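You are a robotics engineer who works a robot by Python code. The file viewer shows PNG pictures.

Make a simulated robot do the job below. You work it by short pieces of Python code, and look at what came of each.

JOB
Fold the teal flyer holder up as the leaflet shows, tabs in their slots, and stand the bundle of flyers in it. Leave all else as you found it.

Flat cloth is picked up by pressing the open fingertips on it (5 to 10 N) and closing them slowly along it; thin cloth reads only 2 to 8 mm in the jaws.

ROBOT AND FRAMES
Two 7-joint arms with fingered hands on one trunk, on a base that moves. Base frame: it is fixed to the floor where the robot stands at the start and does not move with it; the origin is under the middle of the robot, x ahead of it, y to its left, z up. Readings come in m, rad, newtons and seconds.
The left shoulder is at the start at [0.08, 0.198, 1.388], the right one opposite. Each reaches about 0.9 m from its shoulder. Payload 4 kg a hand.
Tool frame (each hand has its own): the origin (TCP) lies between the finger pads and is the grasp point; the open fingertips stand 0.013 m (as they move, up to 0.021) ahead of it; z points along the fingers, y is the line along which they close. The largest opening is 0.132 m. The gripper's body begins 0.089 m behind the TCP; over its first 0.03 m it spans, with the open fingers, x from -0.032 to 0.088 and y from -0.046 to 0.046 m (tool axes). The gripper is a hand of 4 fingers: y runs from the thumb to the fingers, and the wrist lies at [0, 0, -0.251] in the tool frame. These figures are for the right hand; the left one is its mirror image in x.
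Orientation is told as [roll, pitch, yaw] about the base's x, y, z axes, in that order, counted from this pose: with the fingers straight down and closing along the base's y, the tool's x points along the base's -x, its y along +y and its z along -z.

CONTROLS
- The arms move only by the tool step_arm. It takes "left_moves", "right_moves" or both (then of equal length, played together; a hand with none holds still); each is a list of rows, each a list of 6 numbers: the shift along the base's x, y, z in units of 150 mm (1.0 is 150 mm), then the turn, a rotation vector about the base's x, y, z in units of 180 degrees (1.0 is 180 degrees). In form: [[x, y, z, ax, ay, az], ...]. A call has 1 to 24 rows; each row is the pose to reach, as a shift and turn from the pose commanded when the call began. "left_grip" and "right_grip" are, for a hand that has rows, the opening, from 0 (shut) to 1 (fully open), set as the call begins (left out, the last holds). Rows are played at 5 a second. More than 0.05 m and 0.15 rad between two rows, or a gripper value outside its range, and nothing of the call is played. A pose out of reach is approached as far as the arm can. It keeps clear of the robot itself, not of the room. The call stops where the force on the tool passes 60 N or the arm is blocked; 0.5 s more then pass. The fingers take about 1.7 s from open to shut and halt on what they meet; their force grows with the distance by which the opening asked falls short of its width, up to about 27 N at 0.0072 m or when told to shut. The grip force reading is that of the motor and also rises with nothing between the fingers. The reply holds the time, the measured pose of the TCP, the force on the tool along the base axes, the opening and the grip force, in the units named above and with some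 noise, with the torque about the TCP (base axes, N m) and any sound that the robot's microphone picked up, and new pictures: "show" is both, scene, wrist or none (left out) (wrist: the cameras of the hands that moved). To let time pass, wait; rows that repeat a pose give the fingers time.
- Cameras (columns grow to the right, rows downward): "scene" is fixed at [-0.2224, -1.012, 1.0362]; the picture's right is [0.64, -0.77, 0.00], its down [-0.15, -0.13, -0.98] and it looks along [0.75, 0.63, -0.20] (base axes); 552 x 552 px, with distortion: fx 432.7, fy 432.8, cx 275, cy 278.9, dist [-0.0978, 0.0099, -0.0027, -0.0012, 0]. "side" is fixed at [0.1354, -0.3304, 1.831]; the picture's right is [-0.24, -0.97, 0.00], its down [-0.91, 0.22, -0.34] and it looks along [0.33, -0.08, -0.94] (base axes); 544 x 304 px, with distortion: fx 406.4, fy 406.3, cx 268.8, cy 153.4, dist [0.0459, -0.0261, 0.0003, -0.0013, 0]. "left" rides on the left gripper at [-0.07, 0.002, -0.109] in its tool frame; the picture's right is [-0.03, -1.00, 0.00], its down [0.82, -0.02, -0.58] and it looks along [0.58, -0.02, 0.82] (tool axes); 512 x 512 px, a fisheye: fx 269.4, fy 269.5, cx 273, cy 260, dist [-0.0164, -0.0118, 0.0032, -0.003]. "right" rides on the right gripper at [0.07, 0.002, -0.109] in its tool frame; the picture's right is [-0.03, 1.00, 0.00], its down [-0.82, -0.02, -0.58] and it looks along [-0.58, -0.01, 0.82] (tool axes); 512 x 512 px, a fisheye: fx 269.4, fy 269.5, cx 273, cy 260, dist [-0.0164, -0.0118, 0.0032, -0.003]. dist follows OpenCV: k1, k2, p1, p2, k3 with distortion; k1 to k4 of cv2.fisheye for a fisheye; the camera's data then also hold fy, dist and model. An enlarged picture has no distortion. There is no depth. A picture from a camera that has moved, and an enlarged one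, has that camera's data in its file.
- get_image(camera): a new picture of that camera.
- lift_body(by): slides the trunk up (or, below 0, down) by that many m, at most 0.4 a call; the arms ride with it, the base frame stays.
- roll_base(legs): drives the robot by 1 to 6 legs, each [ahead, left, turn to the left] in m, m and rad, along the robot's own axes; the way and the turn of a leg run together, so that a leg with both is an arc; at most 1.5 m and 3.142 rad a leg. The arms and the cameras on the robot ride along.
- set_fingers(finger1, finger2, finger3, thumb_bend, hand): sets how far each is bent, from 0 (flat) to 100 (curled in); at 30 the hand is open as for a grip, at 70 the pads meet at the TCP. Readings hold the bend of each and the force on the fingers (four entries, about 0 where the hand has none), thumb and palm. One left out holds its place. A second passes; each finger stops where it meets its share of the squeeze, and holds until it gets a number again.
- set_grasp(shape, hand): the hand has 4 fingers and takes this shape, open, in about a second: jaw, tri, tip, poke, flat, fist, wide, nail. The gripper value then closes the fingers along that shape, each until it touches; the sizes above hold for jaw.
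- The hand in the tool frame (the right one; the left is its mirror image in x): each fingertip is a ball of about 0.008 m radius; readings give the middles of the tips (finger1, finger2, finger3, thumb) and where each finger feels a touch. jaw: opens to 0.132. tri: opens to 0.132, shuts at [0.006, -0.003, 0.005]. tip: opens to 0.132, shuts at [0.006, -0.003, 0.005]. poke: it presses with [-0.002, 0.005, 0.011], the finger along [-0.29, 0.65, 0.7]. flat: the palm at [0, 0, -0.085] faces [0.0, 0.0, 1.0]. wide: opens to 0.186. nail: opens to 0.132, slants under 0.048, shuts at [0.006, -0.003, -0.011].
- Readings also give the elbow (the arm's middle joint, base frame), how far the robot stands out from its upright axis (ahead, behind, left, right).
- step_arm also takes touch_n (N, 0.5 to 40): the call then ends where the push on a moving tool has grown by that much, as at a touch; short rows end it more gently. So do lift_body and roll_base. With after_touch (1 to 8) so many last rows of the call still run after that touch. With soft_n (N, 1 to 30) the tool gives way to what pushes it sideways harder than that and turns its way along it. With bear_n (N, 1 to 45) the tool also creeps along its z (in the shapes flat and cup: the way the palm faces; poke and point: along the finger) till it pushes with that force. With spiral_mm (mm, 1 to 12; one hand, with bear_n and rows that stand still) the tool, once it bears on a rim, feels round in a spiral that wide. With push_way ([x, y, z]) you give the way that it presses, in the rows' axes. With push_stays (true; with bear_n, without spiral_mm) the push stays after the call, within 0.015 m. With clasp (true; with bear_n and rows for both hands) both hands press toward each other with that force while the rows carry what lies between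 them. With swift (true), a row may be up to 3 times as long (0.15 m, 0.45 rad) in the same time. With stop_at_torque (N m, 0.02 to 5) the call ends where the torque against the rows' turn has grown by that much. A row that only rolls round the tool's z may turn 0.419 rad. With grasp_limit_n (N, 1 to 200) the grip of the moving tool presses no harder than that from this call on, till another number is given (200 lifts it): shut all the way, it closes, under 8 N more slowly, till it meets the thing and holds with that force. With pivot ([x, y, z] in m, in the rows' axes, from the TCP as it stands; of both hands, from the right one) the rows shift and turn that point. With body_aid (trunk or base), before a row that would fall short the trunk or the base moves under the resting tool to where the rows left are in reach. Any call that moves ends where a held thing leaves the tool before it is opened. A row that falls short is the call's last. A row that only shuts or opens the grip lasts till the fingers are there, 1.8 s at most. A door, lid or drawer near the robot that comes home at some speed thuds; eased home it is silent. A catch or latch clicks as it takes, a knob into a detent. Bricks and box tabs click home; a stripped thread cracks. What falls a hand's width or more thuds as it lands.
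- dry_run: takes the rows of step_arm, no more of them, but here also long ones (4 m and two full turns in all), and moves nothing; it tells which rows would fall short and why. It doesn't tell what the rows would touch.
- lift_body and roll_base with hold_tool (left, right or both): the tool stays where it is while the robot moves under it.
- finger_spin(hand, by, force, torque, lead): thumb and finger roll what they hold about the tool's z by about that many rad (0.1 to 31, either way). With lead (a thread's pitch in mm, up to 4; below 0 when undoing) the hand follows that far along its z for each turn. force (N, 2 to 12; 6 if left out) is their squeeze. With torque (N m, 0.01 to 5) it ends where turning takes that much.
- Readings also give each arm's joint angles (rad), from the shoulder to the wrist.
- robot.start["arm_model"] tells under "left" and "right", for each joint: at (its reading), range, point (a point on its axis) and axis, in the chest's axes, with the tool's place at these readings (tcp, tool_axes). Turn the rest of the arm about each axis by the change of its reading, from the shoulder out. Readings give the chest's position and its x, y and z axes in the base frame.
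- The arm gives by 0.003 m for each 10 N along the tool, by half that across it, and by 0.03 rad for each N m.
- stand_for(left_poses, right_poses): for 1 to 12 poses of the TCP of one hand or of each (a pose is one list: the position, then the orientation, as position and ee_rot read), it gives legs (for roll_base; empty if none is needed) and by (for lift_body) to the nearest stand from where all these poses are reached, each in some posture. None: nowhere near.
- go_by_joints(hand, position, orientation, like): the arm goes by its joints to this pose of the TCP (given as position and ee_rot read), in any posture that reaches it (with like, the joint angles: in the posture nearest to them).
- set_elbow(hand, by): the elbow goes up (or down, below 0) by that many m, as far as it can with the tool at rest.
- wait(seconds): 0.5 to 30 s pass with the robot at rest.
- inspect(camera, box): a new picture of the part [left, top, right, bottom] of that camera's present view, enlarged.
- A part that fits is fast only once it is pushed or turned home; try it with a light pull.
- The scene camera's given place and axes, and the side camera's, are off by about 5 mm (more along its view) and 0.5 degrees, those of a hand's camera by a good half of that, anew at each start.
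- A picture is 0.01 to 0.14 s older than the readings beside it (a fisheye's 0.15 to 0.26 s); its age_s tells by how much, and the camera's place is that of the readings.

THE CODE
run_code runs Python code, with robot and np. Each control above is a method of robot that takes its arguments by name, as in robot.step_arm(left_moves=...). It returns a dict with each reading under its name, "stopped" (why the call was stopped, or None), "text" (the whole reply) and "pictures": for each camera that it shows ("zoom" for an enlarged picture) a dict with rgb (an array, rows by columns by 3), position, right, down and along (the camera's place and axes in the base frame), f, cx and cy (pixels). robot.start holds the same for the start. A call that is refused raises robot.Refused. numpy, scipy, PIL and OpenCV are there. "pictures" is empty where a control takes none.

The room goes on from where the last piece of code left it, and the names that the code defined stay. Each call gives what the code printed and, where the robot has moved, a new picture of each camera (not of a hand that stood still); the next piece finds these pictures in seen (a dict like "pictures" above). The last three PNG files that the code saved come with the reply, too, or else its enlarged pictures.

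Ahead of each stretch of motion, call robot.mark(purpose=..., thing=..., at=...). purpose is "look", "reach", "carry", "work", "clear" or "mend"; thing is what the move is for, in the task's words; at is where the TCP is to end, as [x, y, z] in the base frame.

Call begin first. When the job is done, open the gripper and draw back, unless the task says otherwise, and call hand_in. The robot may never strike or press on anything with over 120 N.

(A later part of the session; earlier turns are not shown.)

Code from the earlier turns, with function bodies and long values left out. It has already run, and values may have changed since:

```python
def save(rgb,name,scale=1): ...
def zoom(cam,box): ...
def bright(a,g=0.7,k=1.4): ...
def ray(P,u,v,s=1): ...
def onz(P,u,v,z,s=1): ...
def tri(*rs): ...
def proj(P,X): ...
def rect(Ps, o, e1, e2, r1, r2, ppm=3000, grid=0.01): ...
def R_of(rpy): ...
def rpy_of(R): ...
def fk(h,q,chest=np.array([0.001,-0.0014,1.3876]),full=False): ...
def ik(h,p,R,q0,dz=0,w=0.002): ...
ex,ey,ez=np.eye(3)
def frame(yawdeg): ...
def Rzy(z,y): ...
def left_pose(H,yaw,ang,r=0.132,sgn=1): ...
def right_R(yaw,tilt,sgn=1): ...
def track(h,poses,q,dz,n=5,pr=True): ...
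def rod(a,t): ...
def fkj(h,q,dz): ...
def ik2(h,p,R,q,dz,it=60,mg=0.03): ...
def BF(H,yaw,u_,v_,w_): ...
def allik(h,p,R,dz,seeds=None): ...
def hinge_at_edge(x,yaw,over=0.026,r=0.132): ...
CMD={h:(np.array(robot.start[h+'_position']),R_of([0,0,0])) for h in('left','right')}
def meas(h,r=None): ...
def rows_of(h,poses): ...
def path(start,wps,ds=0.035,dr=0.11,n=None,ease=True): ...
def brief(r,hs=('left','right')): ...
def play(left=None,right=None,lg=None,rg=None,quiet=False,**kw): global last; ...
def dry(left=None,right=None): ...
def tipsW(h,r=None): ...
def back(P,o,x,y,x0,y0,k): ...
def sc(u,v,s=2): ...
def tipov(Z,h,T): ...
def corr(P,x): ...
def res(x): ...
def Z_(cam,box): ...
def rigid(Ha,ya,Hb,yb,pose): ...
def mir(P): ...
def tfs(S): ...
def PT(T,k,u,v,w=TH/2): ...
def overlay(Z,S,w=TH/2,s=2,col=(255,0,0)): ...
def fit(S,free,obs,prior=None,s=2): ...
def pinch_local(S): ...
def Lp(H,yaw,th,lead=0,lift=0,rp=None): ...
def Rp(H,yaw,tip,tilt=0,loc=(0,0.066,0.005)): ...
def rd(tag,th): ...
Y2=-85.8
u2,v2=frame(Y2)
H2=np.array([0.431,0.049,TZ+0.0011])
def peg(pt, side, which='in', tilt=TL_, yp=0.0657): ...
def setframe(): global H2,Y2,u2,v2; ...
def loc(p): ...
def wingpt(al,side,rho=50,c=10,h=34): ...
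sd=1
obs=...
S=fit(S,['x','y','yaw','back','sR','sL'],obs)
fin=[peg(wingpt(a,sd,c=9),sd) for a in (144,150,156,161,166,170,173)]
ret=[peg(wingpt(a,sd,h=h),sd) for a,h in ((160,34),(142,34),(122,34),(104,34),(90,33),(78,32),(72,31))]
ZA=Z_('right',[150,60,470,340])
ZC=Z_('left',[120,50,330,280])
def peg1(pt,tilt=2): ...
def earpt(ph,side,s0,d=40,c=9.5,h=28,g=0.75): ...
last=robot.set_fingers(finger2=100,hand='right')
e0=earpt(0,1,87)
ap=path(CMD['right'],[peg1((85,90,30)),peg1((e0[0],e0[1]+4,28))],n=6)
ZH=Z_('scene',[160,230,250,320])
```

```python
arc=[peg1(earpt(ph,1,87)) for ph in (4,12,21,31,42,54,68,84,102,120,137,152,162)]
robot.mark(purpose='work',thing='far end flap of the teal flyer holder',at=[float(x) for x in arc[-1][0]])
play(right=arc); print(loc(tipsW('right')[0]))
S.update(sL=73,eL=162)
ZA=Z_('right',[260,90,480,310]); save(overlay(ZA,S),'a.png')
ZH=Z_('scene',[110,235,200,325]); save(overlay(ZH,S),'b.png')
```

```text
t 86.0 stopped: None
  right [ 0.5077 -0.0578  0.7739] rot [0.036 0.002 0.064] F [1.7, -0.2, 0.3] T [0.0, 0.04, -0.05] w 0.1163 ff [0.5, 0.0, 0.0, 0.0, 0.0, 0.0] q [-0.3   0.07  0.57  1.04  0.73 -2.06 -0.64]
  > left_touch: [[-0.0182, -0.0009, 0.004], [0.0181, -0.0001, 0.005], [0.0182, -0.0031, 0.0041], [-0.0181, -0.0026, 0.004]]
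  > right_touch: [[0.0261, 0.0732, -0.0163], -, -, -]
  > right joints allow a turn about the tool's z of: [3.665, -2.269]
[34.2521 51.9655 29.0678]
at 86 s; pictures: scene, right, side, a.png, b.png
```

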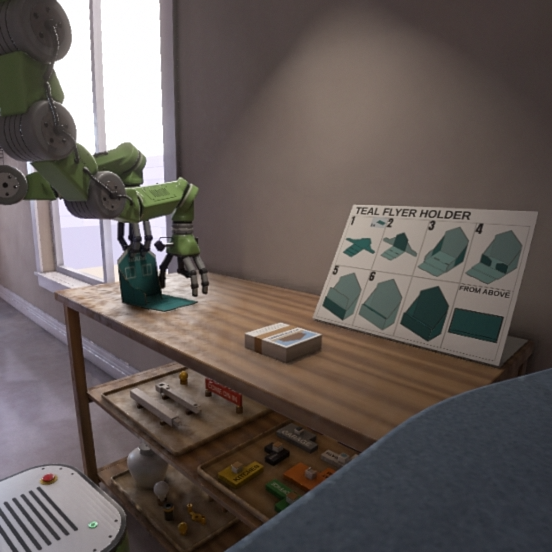

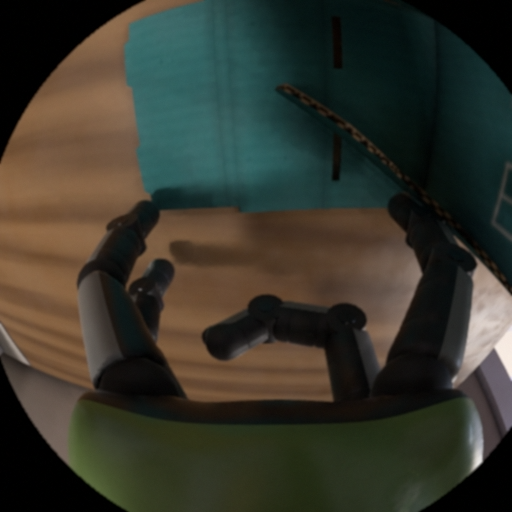

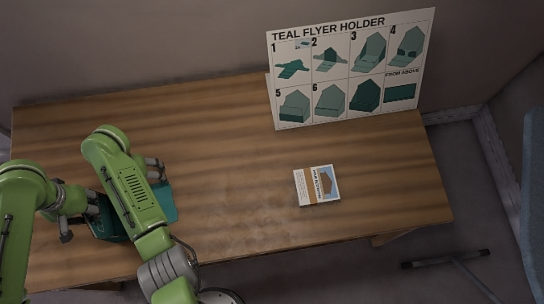

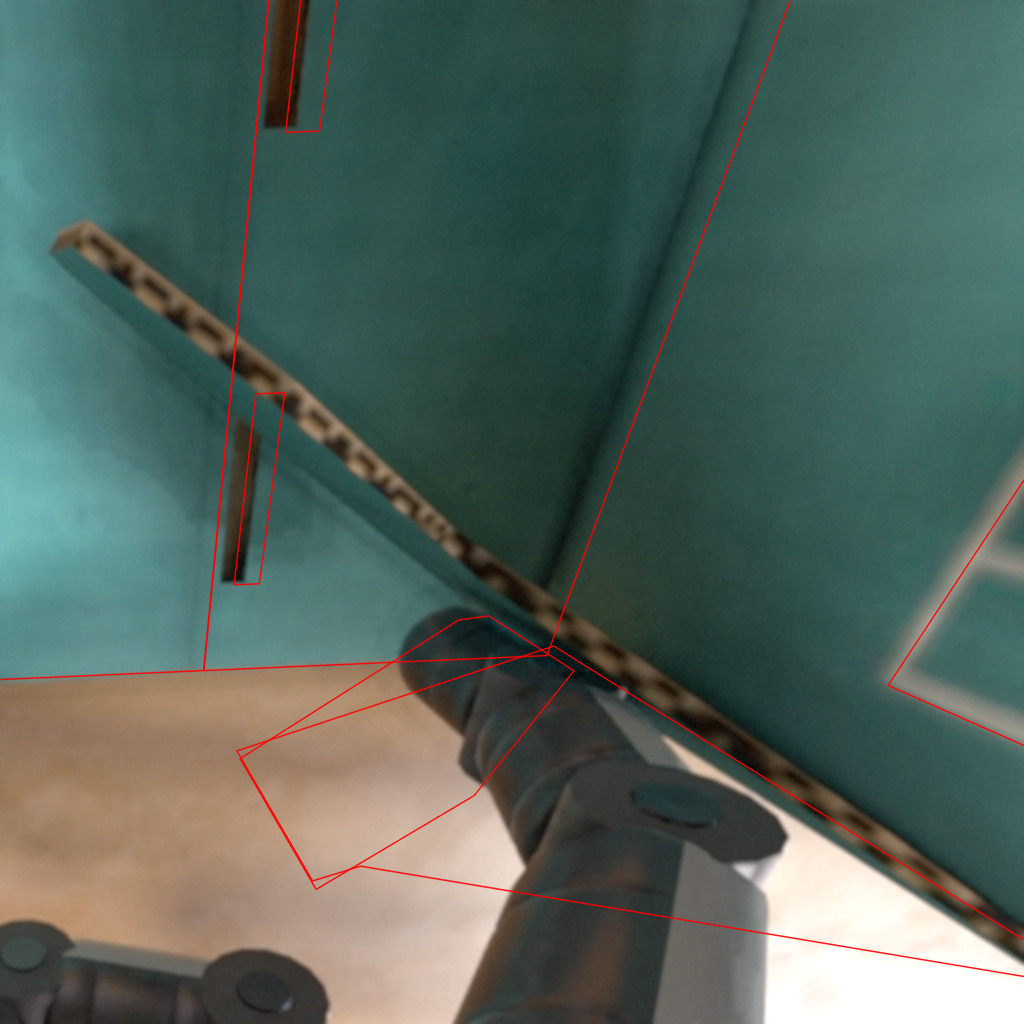

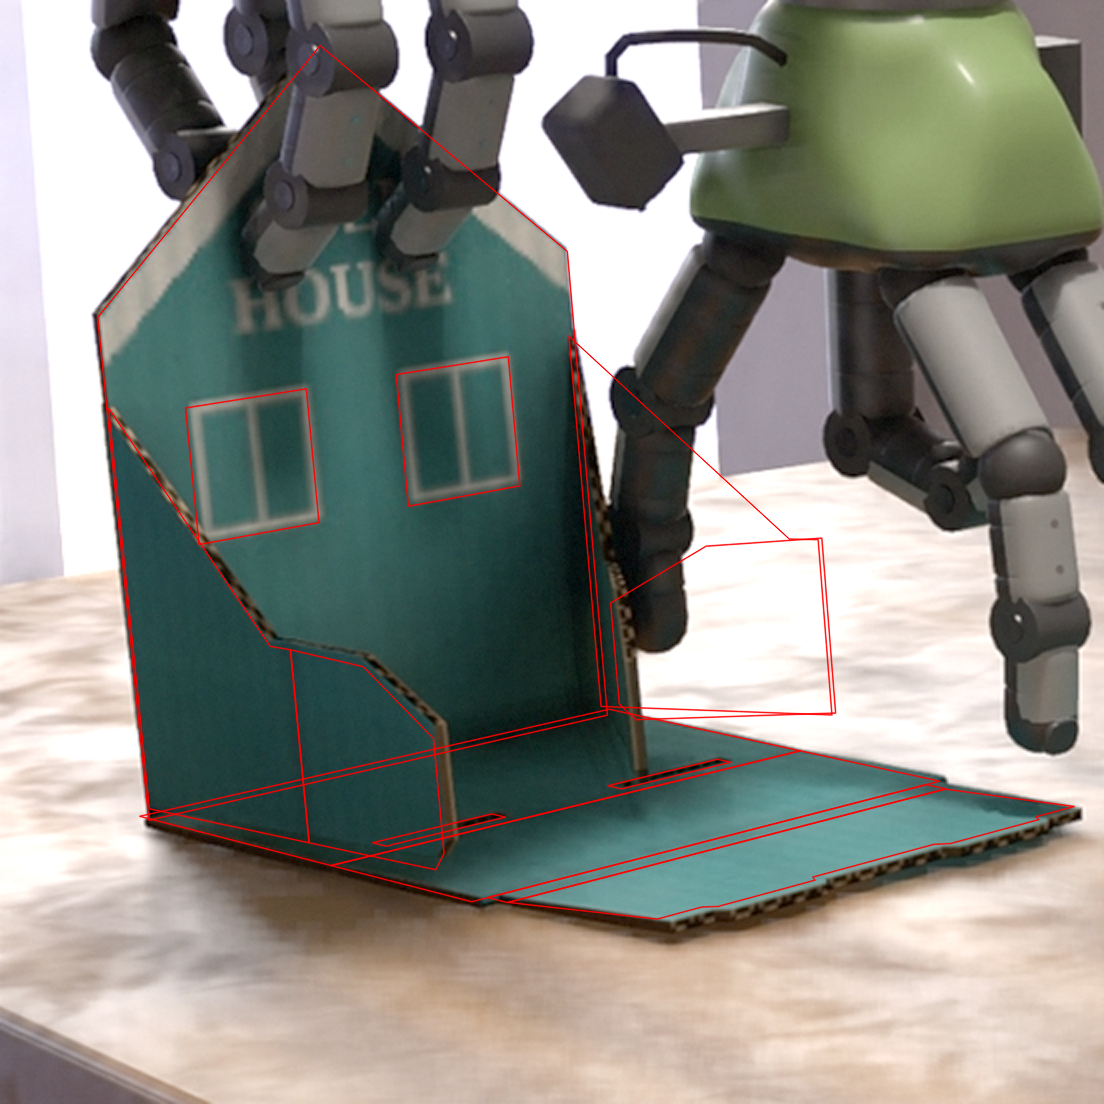

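```python
def Rg(yaw_rel,t,s):
    e1,e2=frame(Y2+yaw_rel)
    return rod(e2,np.radians(t))@rod(e1,np.radians(-s))@right_R(Y2+yaw_rel,0,-1)
def fork(side,s0,ph,dl=23,up=0,off=None,lag=8,hA=38):
    # A: the inner fingertip at the corner between side wall and end flap
    a=np.radians(s0); off=off or 10; al=10*np.tan(np.radians(max(ph,0))/2)
    uA=(65.2-al)*np.sin(a)+off*np.cos(a); vA=63.8+(65.2-al)*np.cos(a)-off*np.sin(a)
    R=Rg(side*(180-(s0+ph+lag)),15*np.clip(ph/90,0,1),-side*20)
    return BF(H2,Y2,uA-hA/np.tan(np.radians(S['back'])),side*vA,hA+up)-R@np.array([-0.018*side,dl/2000,0.005]),R
print(loc(fork(1,87,0)[0]),fork(1,87,0)[1].T@u2, loc(fork(1,88,100)[0]))
ent=fork(1,87,0,dl=32,up=42,off=16,lag=0)
rel=[peg1(p) for p in ((39,66,29),(42,80,33),(46,88,50))]
rp=rel+path(rel[-1],[(BF(H2,Y2,112,92,74),Rg(30,2,-6)),ent],ds=0.03,dr=0.135)
print(len(rp)); dry(right=rp[::2]+[fork(1,87,0,dl=32,off=16,lag=0)]+[fork(1,88,p) for p in (0,30,60,100)])
robot.mark(purpose='mend',thing='far end flap of the teal flyer holder',at=[float(x) for x in ent[0]])
play(right=rp[:3],quiet=True)
play(right=rp[3:],rg=0.016/0.132); print(last['right_fingertips'],last['right_bend'])
S.update(sL=87,eL=2)
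ZA=Z_('right',[130,130,420,420]); save(overlay(ZA,S),'a.png')
ZH=Z_('scene',[110,225,215,325]); save(overlay(ZH,S),'b.png')
ZC=Z_('left',[120,50,330,280]); save(overlay(ZC,S),'c.png')
```

```text
[83.1896 67.059  36.5421] [ 0.9361 -0.0872 -0.3407] [56.7801 34.8047 33.6154]
18
every row is in reach
right fingertips at the last pose, as now bent (base frame): [[0.469, 0.049, 0.783], [0.465, -0.051, 0.817], [0.475, -0.085, 0.761], [0.442, -0.074, 0.749]]
t 90.5 stopped: None
  right [ 0.5035 -0.0409  0.8227] rot [ 0.    -0.348  1.69 ] F [0.5, -0.3, 0.1] T [0.02, 0.02, 0.02] w 0.0149 ff [0.1, 0.0, 0.0, 0.0, 0.0, 0.1] q [-0.16  0.06  0.54  1.2   1.14 -2.22 -2.24]
  > left_touch: [[-0.0179, 0.0, 0.0047], [0.0186, 0.0001, 0.005], [0.0184, -0.0027, 0.0036], [-0.0183, -0.0026, 0.0038]]
  > right joints allow a turn about the tool's z of: [5.585, -0.698]
[[0.0181, 0.0156, 0.0046], [-0.018, 0.0162, 0.0052], [-0.0189, -0.0161, 0.0056], [0.0182, -0.0161, 0.0064]] [65.0, 65.0, 65.0, 66.0]
at 90 s; pictures: scene, right, side, a.png, b.png, c.png
```

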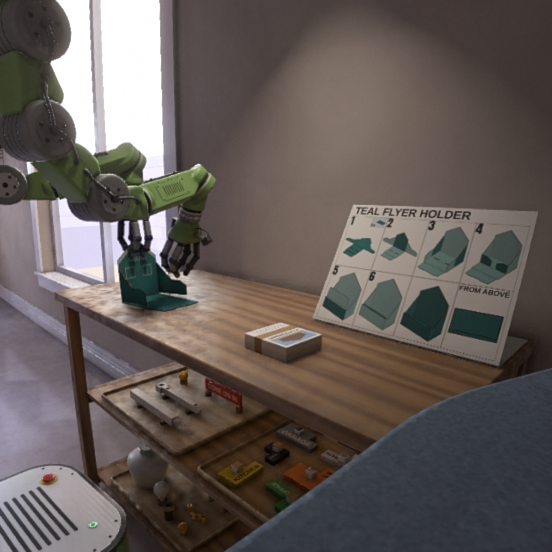

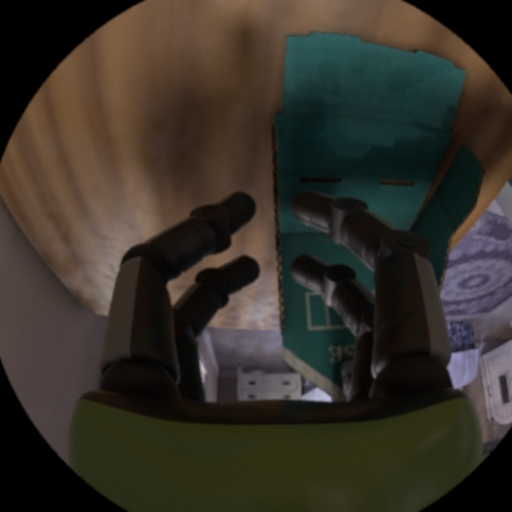

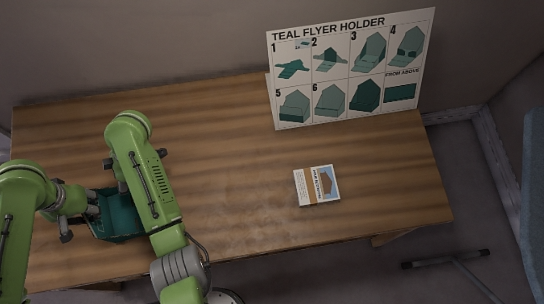

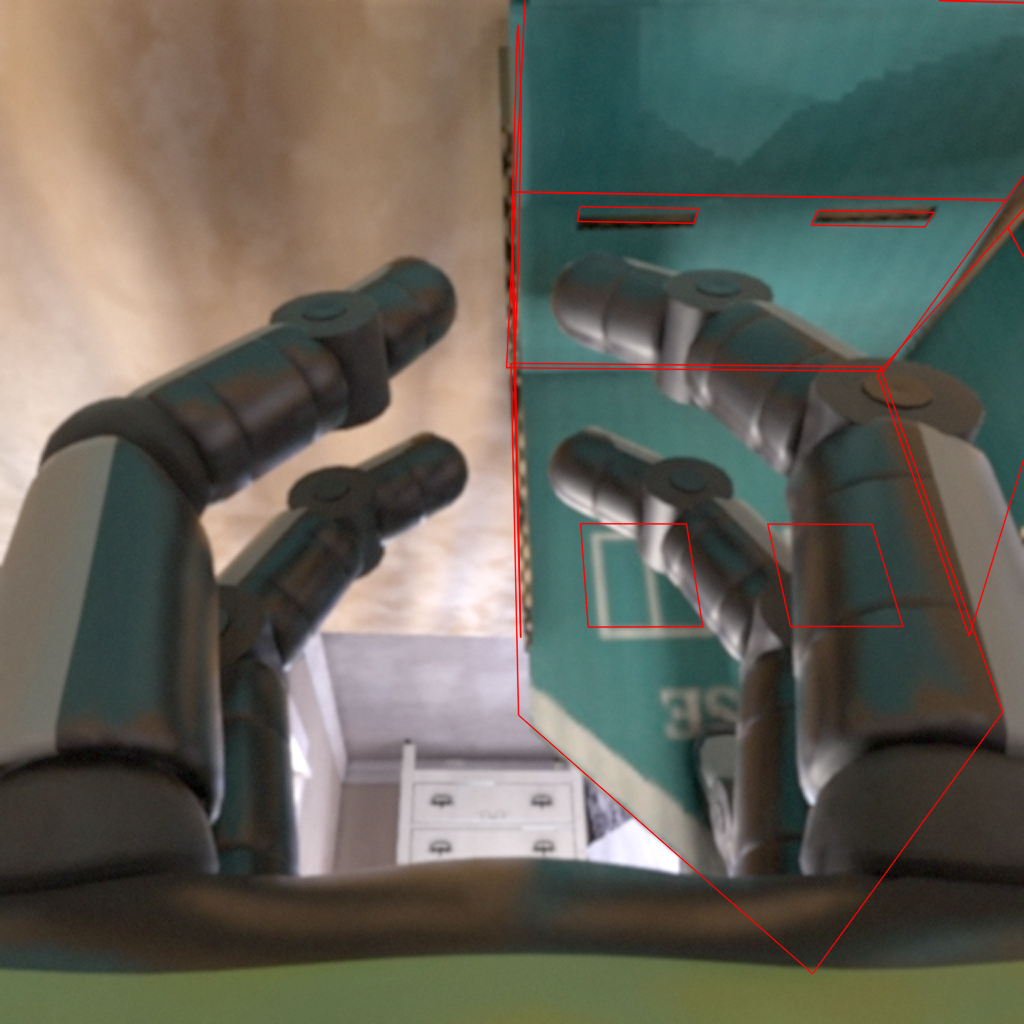

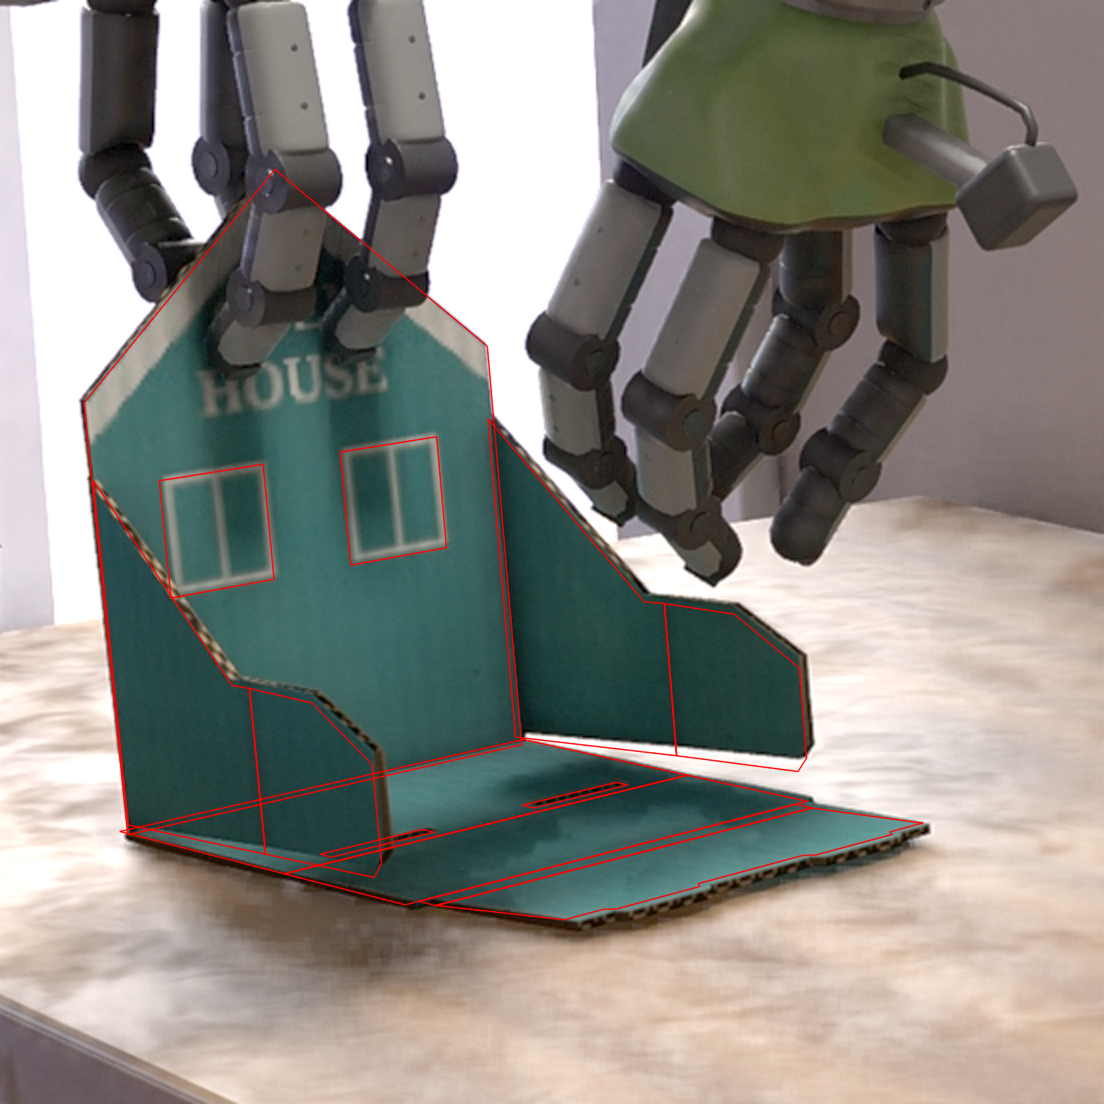

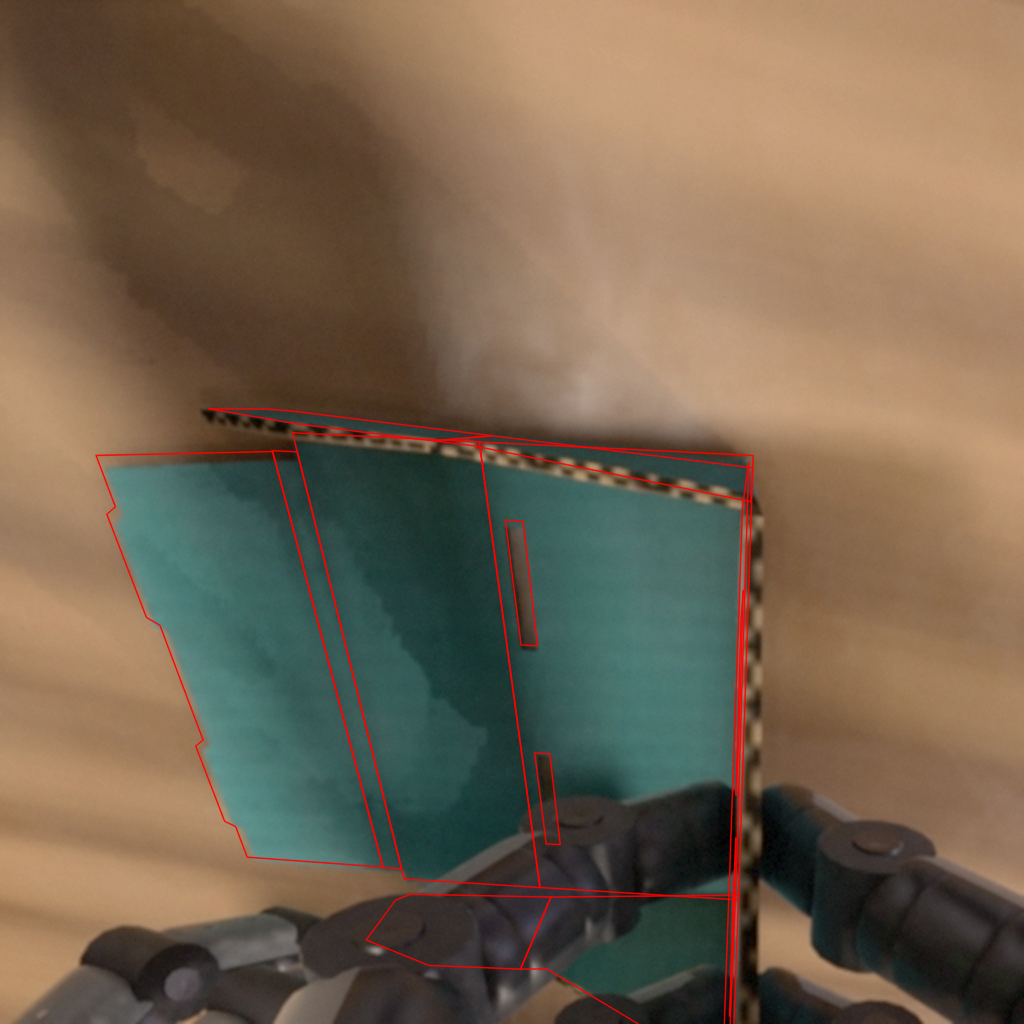

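```python
obs=[(ZH,'base',(0,-65.3),(127,833)),(ZH,'inner',(170.6,-58.4),(580,921)),(ZH,'inner',(170.6,58.4),(930,824)),(ZH,'front',(118.4,65.3),(812,797)),(ZH,'eL',(-31,181.2,0),(806,655)),(ZH,'eL',(-6.3,181.2,0),(812,745)),(ZH,'back',(-114,-63.8),(85,402)),(ZH,'eR',(-31,-181.2,0),(381,751)),(ZH,'back',(-114,63.8),(488,346)),
(ZC,'base',(0,-65.3),(751,458)),(ZC,'inner',(170.6,58.4),(251,857)),(ZC,'base',(63.4,-48),(515,523)),(ZC,'eR',(-31,-181.2,0),(204,414)),(ZA,'base',(63.4,48),(579,218)),(ZA,'base',(63.4,-48),(930,217))]
S=fit(S,['x','y','yaw','back','sR','sL','inner'],obs); setframe()
dn=path(CMD['right'],[fork(1,87,0,dl=32,off=16,lag=0)],n=5)
rot=[fork(1,87+ph/100,ph) for ph in np.linspace(0,100,15)]
rot[0]=fork(1,87,0,dl=27,off=13,lag=4)
robot.mark(purpose='work',thing='far end flap of the teal flyer holder',at=[float(x) for x in rot[-1][0]])
play(right=dn,quiet=True)
play(right=rot,rg=0.007/0.132); print(last['right_fingertips']); brief(last,['left'])
S.update(sL=88,eL=100)
ZA=Z_('right',[170,130,420,380]); save(overlay(ZA,S),'a.png')
ZH=Z_('scene',[110,225,215,325]); save(overlay(ZH,S),'b.png')
ZC=Z_('left',[120,50,330,280]); save(overlay(ZC,S),'c.png')
```

```text
{'x': 0.4324, 'y': 0.0361, 'yaw': -85.8, 'back': 85.8, 'sR': 86.9, 'sL': 86.8, 'inner': 2.9} res mm [-0.7 -0.5 -1.5  0.5 -0.4  0.4 -0.2  0.7 -0.2  0.4  0.4  0.4 -0.6  0.1 -0.8  0.6 -1.3 -0.2 -0.7  0.  -0.3  1.1 -1.1  0.6 -0.4  0.8 -1.4 -1.3 -1.  -0.2]
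Traceback (most recent call last):
  File "code50", line 10, in <module>
    play(right=rot,rg=0.007/0.132); print(last['right_fingertips']); brief(last,['left'])
    ~~~~^^^^^^^^^^^^^^^^^^^^^^^^^^
  File "code17", line 34, in play
    last=r=robot.step_arm(**a)
           ~~~~~~~~~~~~~~^^^^^
Refused: row 2 steps farther than a row can; nothing moved
at 92 s; pictures: scene, right, side
```

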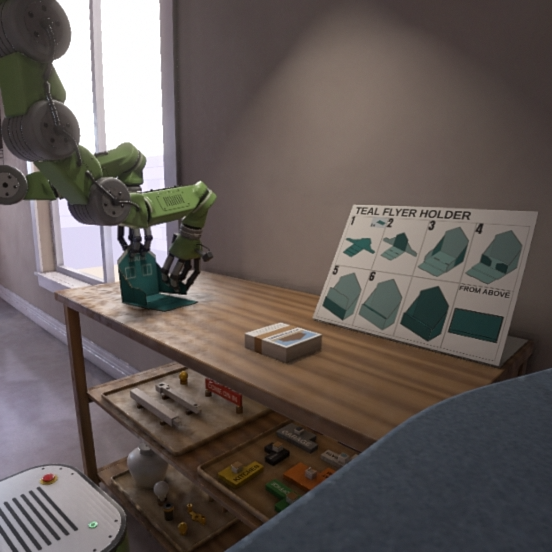

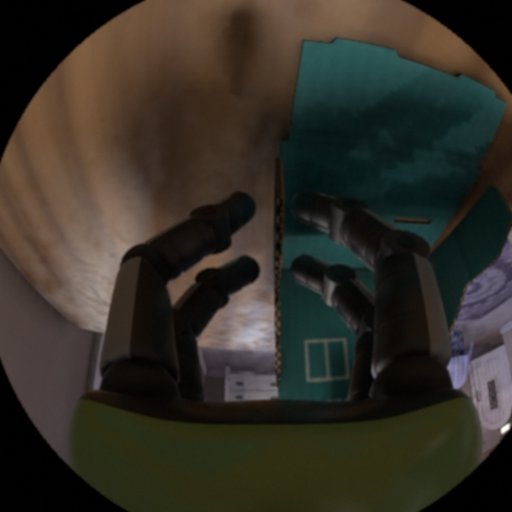

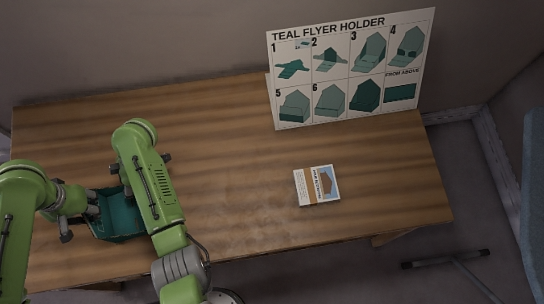

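```python
def forkrot(side,s0,pmax=100): return [fork(side,s0,0,dl=27,off=13,lag=4)]+[fork(side,s0+ph/100,ph) for ph in np.linspace(0,pmax,15)]
rot=forkrot(1,87)
play(right=rot,rg=0.007/0.132); print(last['right_fingertips']); brief(last,['left'])
S.update(sL=88,eL=100)
ZA=Z_('right',[170,130,420,380]); save(overlay(ZA,S),'a.png')
ZH=Z_('scene',[110,225,215,325]); save(overlay(ZH,S),'b.png')
ZC=Z_('left',[120,50,330,280]); save(overlay(ZC,S),'c.png')
```

```text
t 95.6 stopped: None
  right [ 0.4695 -0.0187  0.7774] rot [ 0.273 -0.343 -0.292] F [-4.4, 0.2, 1.8] T [-0.12, -0.1, 0.24] w 0.0087 ff [2.7, 24.8, 3.0, 0.0, 4.9, 0.0] q [-0.44 -0.36  0.61  1.47  0.42 -1.51 -0.44]
  > left_touch: [[-0.0182, -0.0004, 0.0035], [0.0185, 0.0002, 0.0045], [0.0181, -0.0032, 0.0042], [-0.017, -0.003, 0.0042]]
  > right_touch: [[0.0181, 0.0013, 0.0015], [-0.0212, 0.0114, 0.0058], [-0.0177, 0.0002, 0.0028], [0.0188, -0.0034, 0.006]]
  > right joints allow a turn about the tool's z of: [3.491, -2.443]
[[0.0179, 0.007, 0.0033], [-0.0182, 0.0089, 0.0021], [-0.0178, -0.0061, 0.0025], [0.0182, -0.0092, 0.0031]]
t 95.6 stopped: None
  left [0.4299 0.0427 0.8695] rot [ 0.055  0.002 -3.07 ] F [2.5, 0.4, 6.8] T [-0.01, 0.01, -0.06] w 0.0005 ff [26.6, 27.5, 25.6, 0.0, 27.6, 0.1] q [-0.39 -0.4   1.14  1.16  0.96 -2.39 -0.19]
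  > left_touch: [[-0.0182, -0.0004, 0.0035], [0.0185, 0.0002, 0.0045], [0.0181, -0.0032, 0.0042], [-0.017, -0.003, 0.0042]]
  > right_touch: [[0.0181, 0.0013, 0.0015], [-0.0212, 0.0114, 0.0058], [-0.0177, 0.0002, 0.0028], [0.0188, -0.0034, 0.006]]
  > right joints allow a turn about the tool's z of: [3.491, -2.443]
at 96 s; pictures: scene, right, side, a.png, b.png, c.png
```

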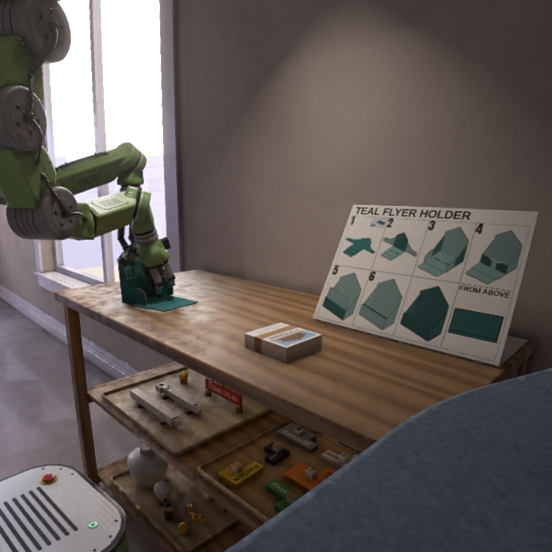

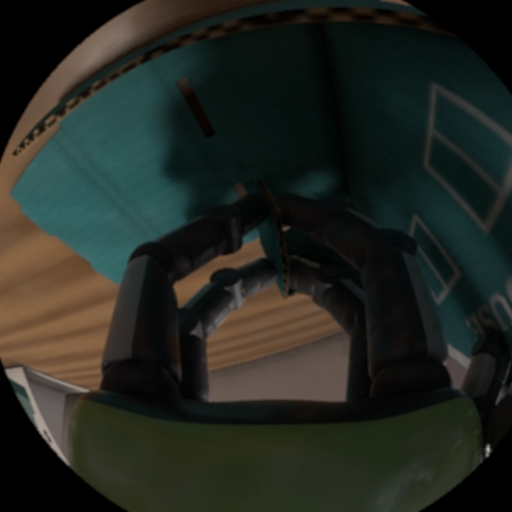

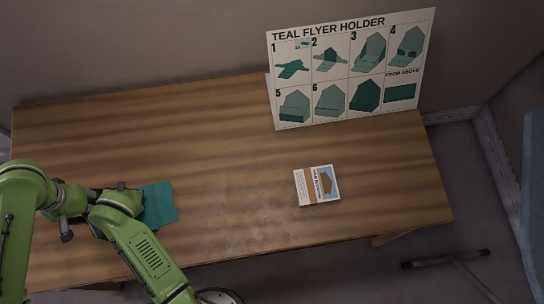

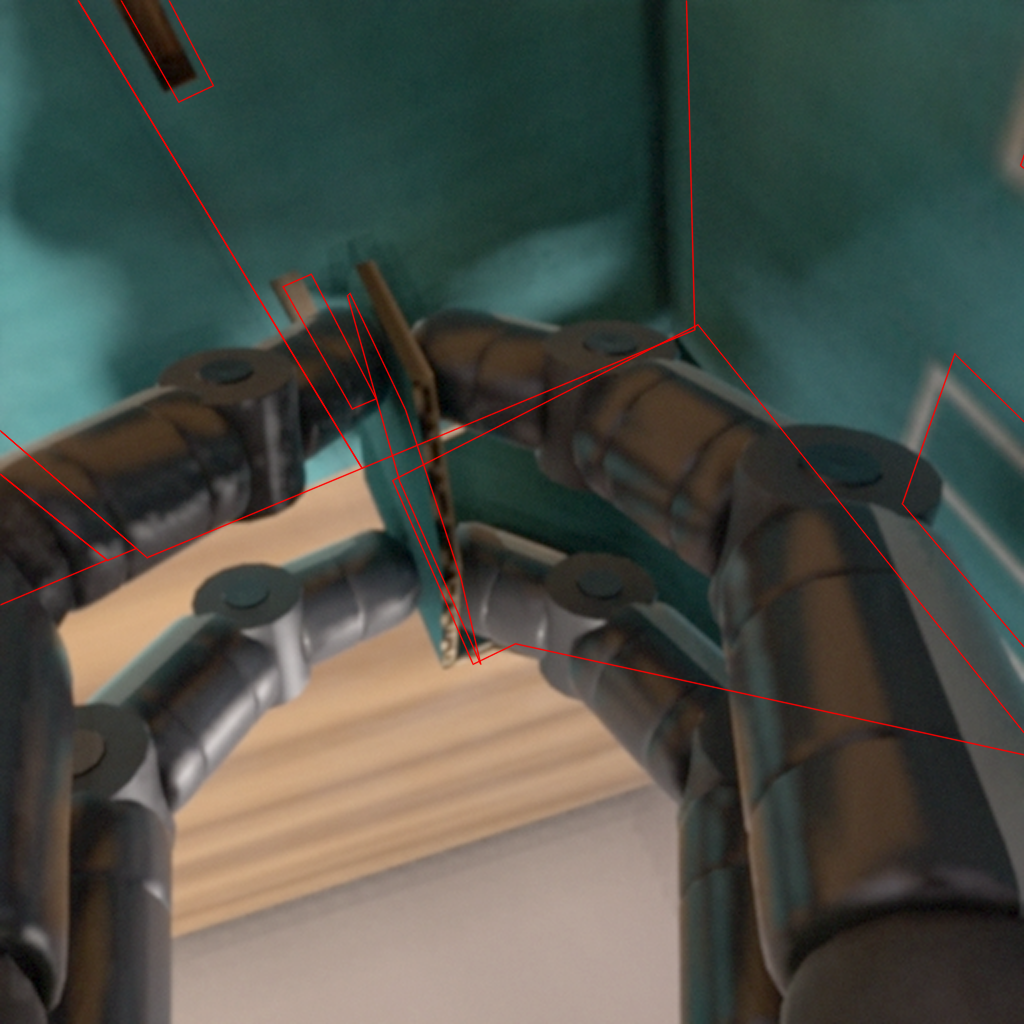

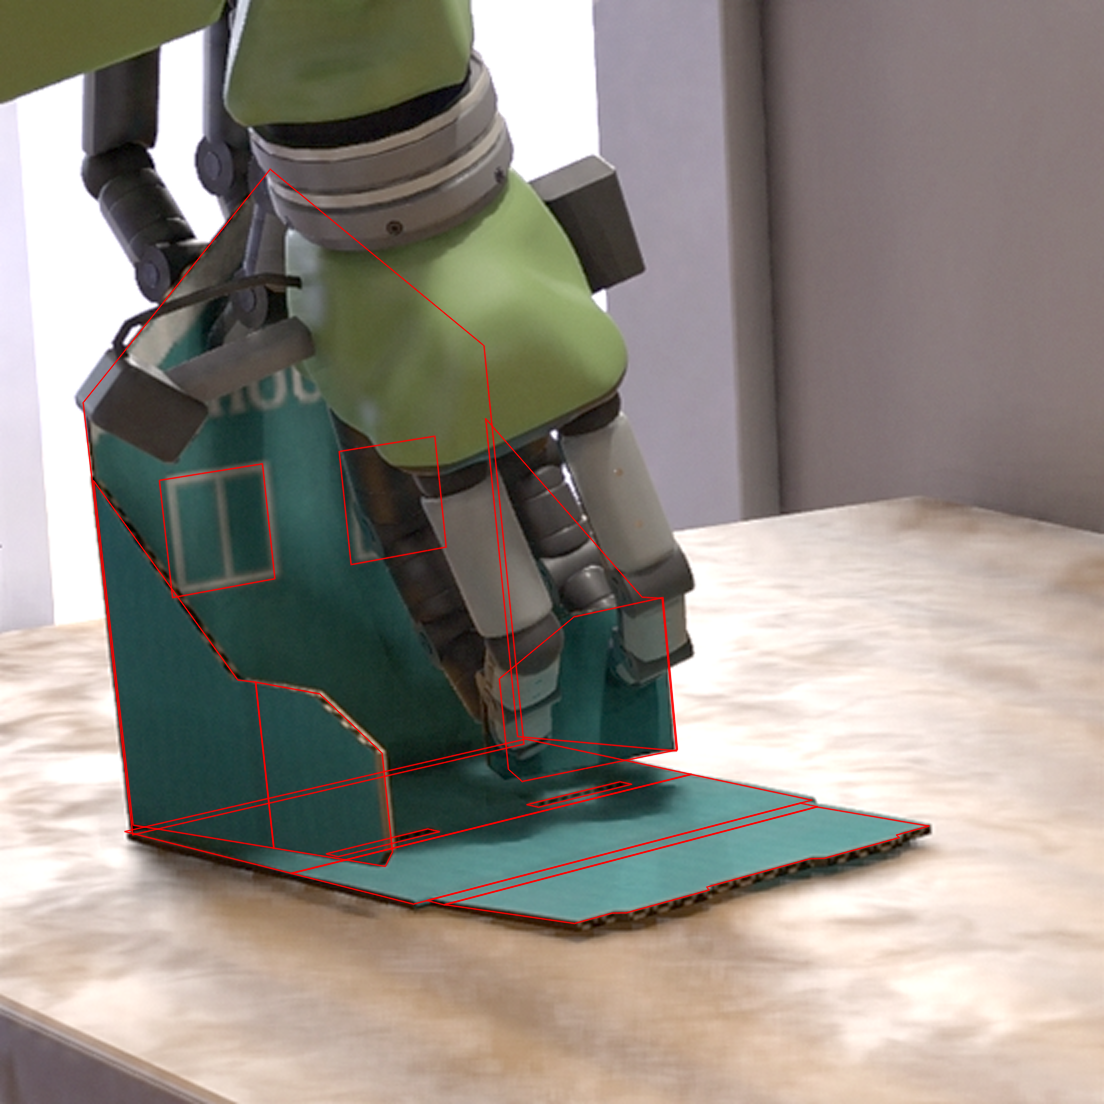

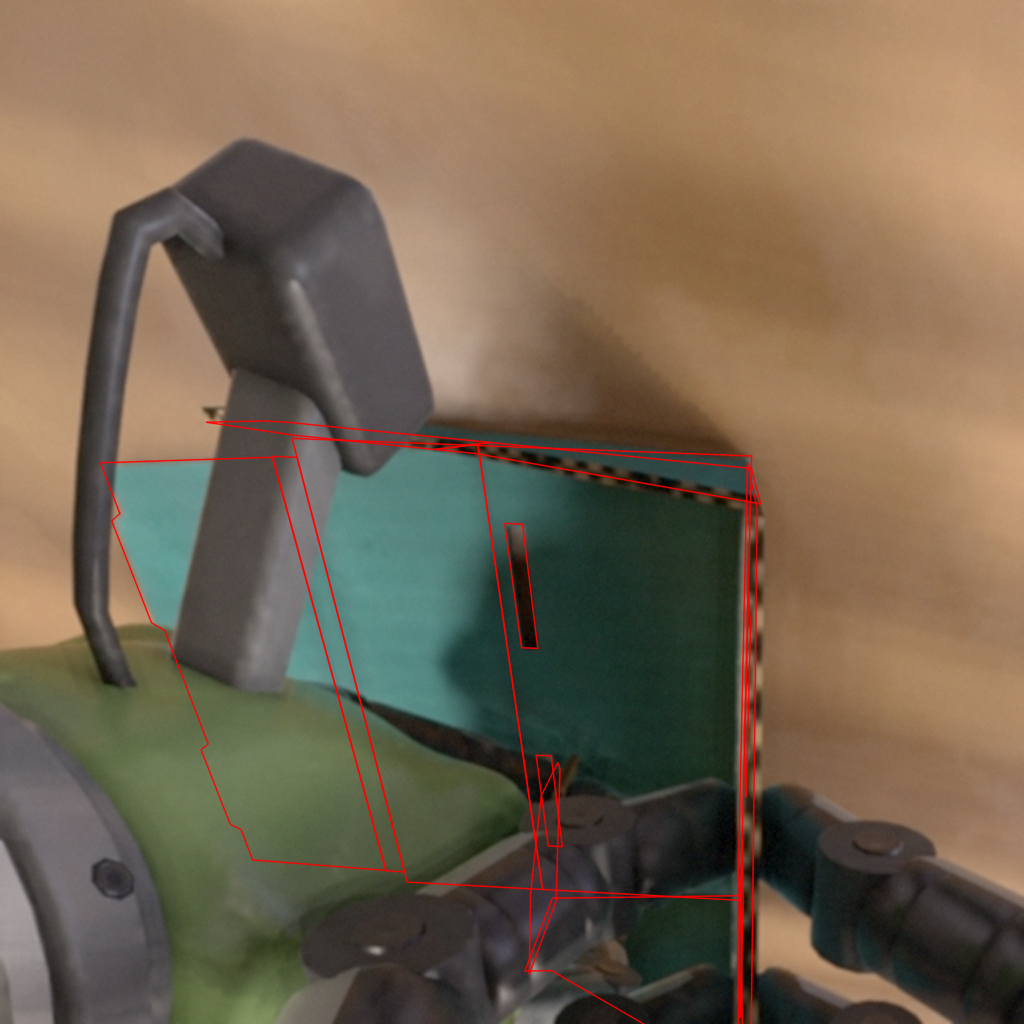

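```python
p0,Ra=CMD['right']
up=[(p0,Ra),(p0+u2*0.001,Ra),(p0+ez*0.006+u2*0.003,Ra),(p0+ez*0.02+u2*0.005,Ra),(p0+ez*0.038+u2*0.008,Ra)]
ent=fork(-1,86.9,0,dl=32,up=42,off=16,lag=0)
rp=up+path(up[-1],[(BF(H2,Y2,100,-15,88),Rg(-52,7,0)),ent],ds=0.03,dr=0.115)
print(len(rp)); dry(right=rp[::2]+[ent,fork(-1,87,0,dl=32,off=16,lag=0)]+[fork(-1,88,p) for p in (0,30,60,100)])
robot.mark(purpose='clear',thing='far end flap of the teal flyer holder',at=[float(x) for x in up[-1][0]])
play(right=rp[:5],rg=0.02/0.132)
robot.mark(purpose='reach',thing='near end flap of the teal flyer holder',at=[float(x) for x in ent[0]])
play(right=rp[5:]); print(last['right_fingertips'])
S.update(sL=87,eL=53)
ZA=Z_('right',[130,130,420,420]); save(overlay(ZA,S),'a.png')
ZH=Z_('scene',[110,225,215,325]); save(overlay(ZH,S),'b.png')
ZC=Z_('left',[120,50,330,280]); save(overlay(ZC,S),'c.png')
```

```text
21
every row is in reach
right fingertips at the last pose, as now bent (base frame): [[0.383, -0.023, 0.781], [0.413, -0.007, 0.77], [0.418, -0.02, 0.767], [0.388, -0.038, 0.776]]
t 98.2 stopped: None
  right [ 0.4711 -0.0257  0.8146] rot [ 0.282 -0.334 -0.294] F [0.6, -2.1, -1.9] T [0.09, -0.02, 0.05] w 0.0188 ff [0.0, 0.1, 0.0, 0.1, 0.0, 0.0] q [-0.41 -0.4   0.69  1.52  0.5  -1.65 -0.42]
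  > left_touch: [[-0.0178, 0.0001, 0.0034], [0.0179, 0.0005, 0.0044], [0.0178, -0.0032, 0.0037], [-0.0179, -0.0029, 0.0044]]
  > right joints allow a turn about the tool's z of: [3.491, -2.618]
t 101.9 stopped: None
  right [ 0.3702 -0.049   0.8208] rot [-0.001  0.35  -1.549] F [-0.3, 0.0, 0.3] T [-0.01, -0.01, -0.03] w 0.0195 ff [0.0, 0.0, 0.1, 0.1, 0.0, 0.1] q [-0.21 -0.7   1.1   1.34  1.04 -2.06  0.92]
  > left_touch: [[-0.018, -0.0003, 0.0042], [0.0184, 0.0003, 0.0034], [0.0181, -0.0034, 0.0032], [-0.0177, -0.0031, 0.0043]]
  > right joints allow a turn about the tool's z of: [2.269, -4.189]
[[0.0186, 0.0178, 0.0049], [-0.0178, 0.0177, 0.0051], [-0.0183, -0.0173, 0.0051], [0.0191, -0.0184, 0.0047]]
at 102 s; pictures: scene, right, side, a.png, b.png, c.png
```

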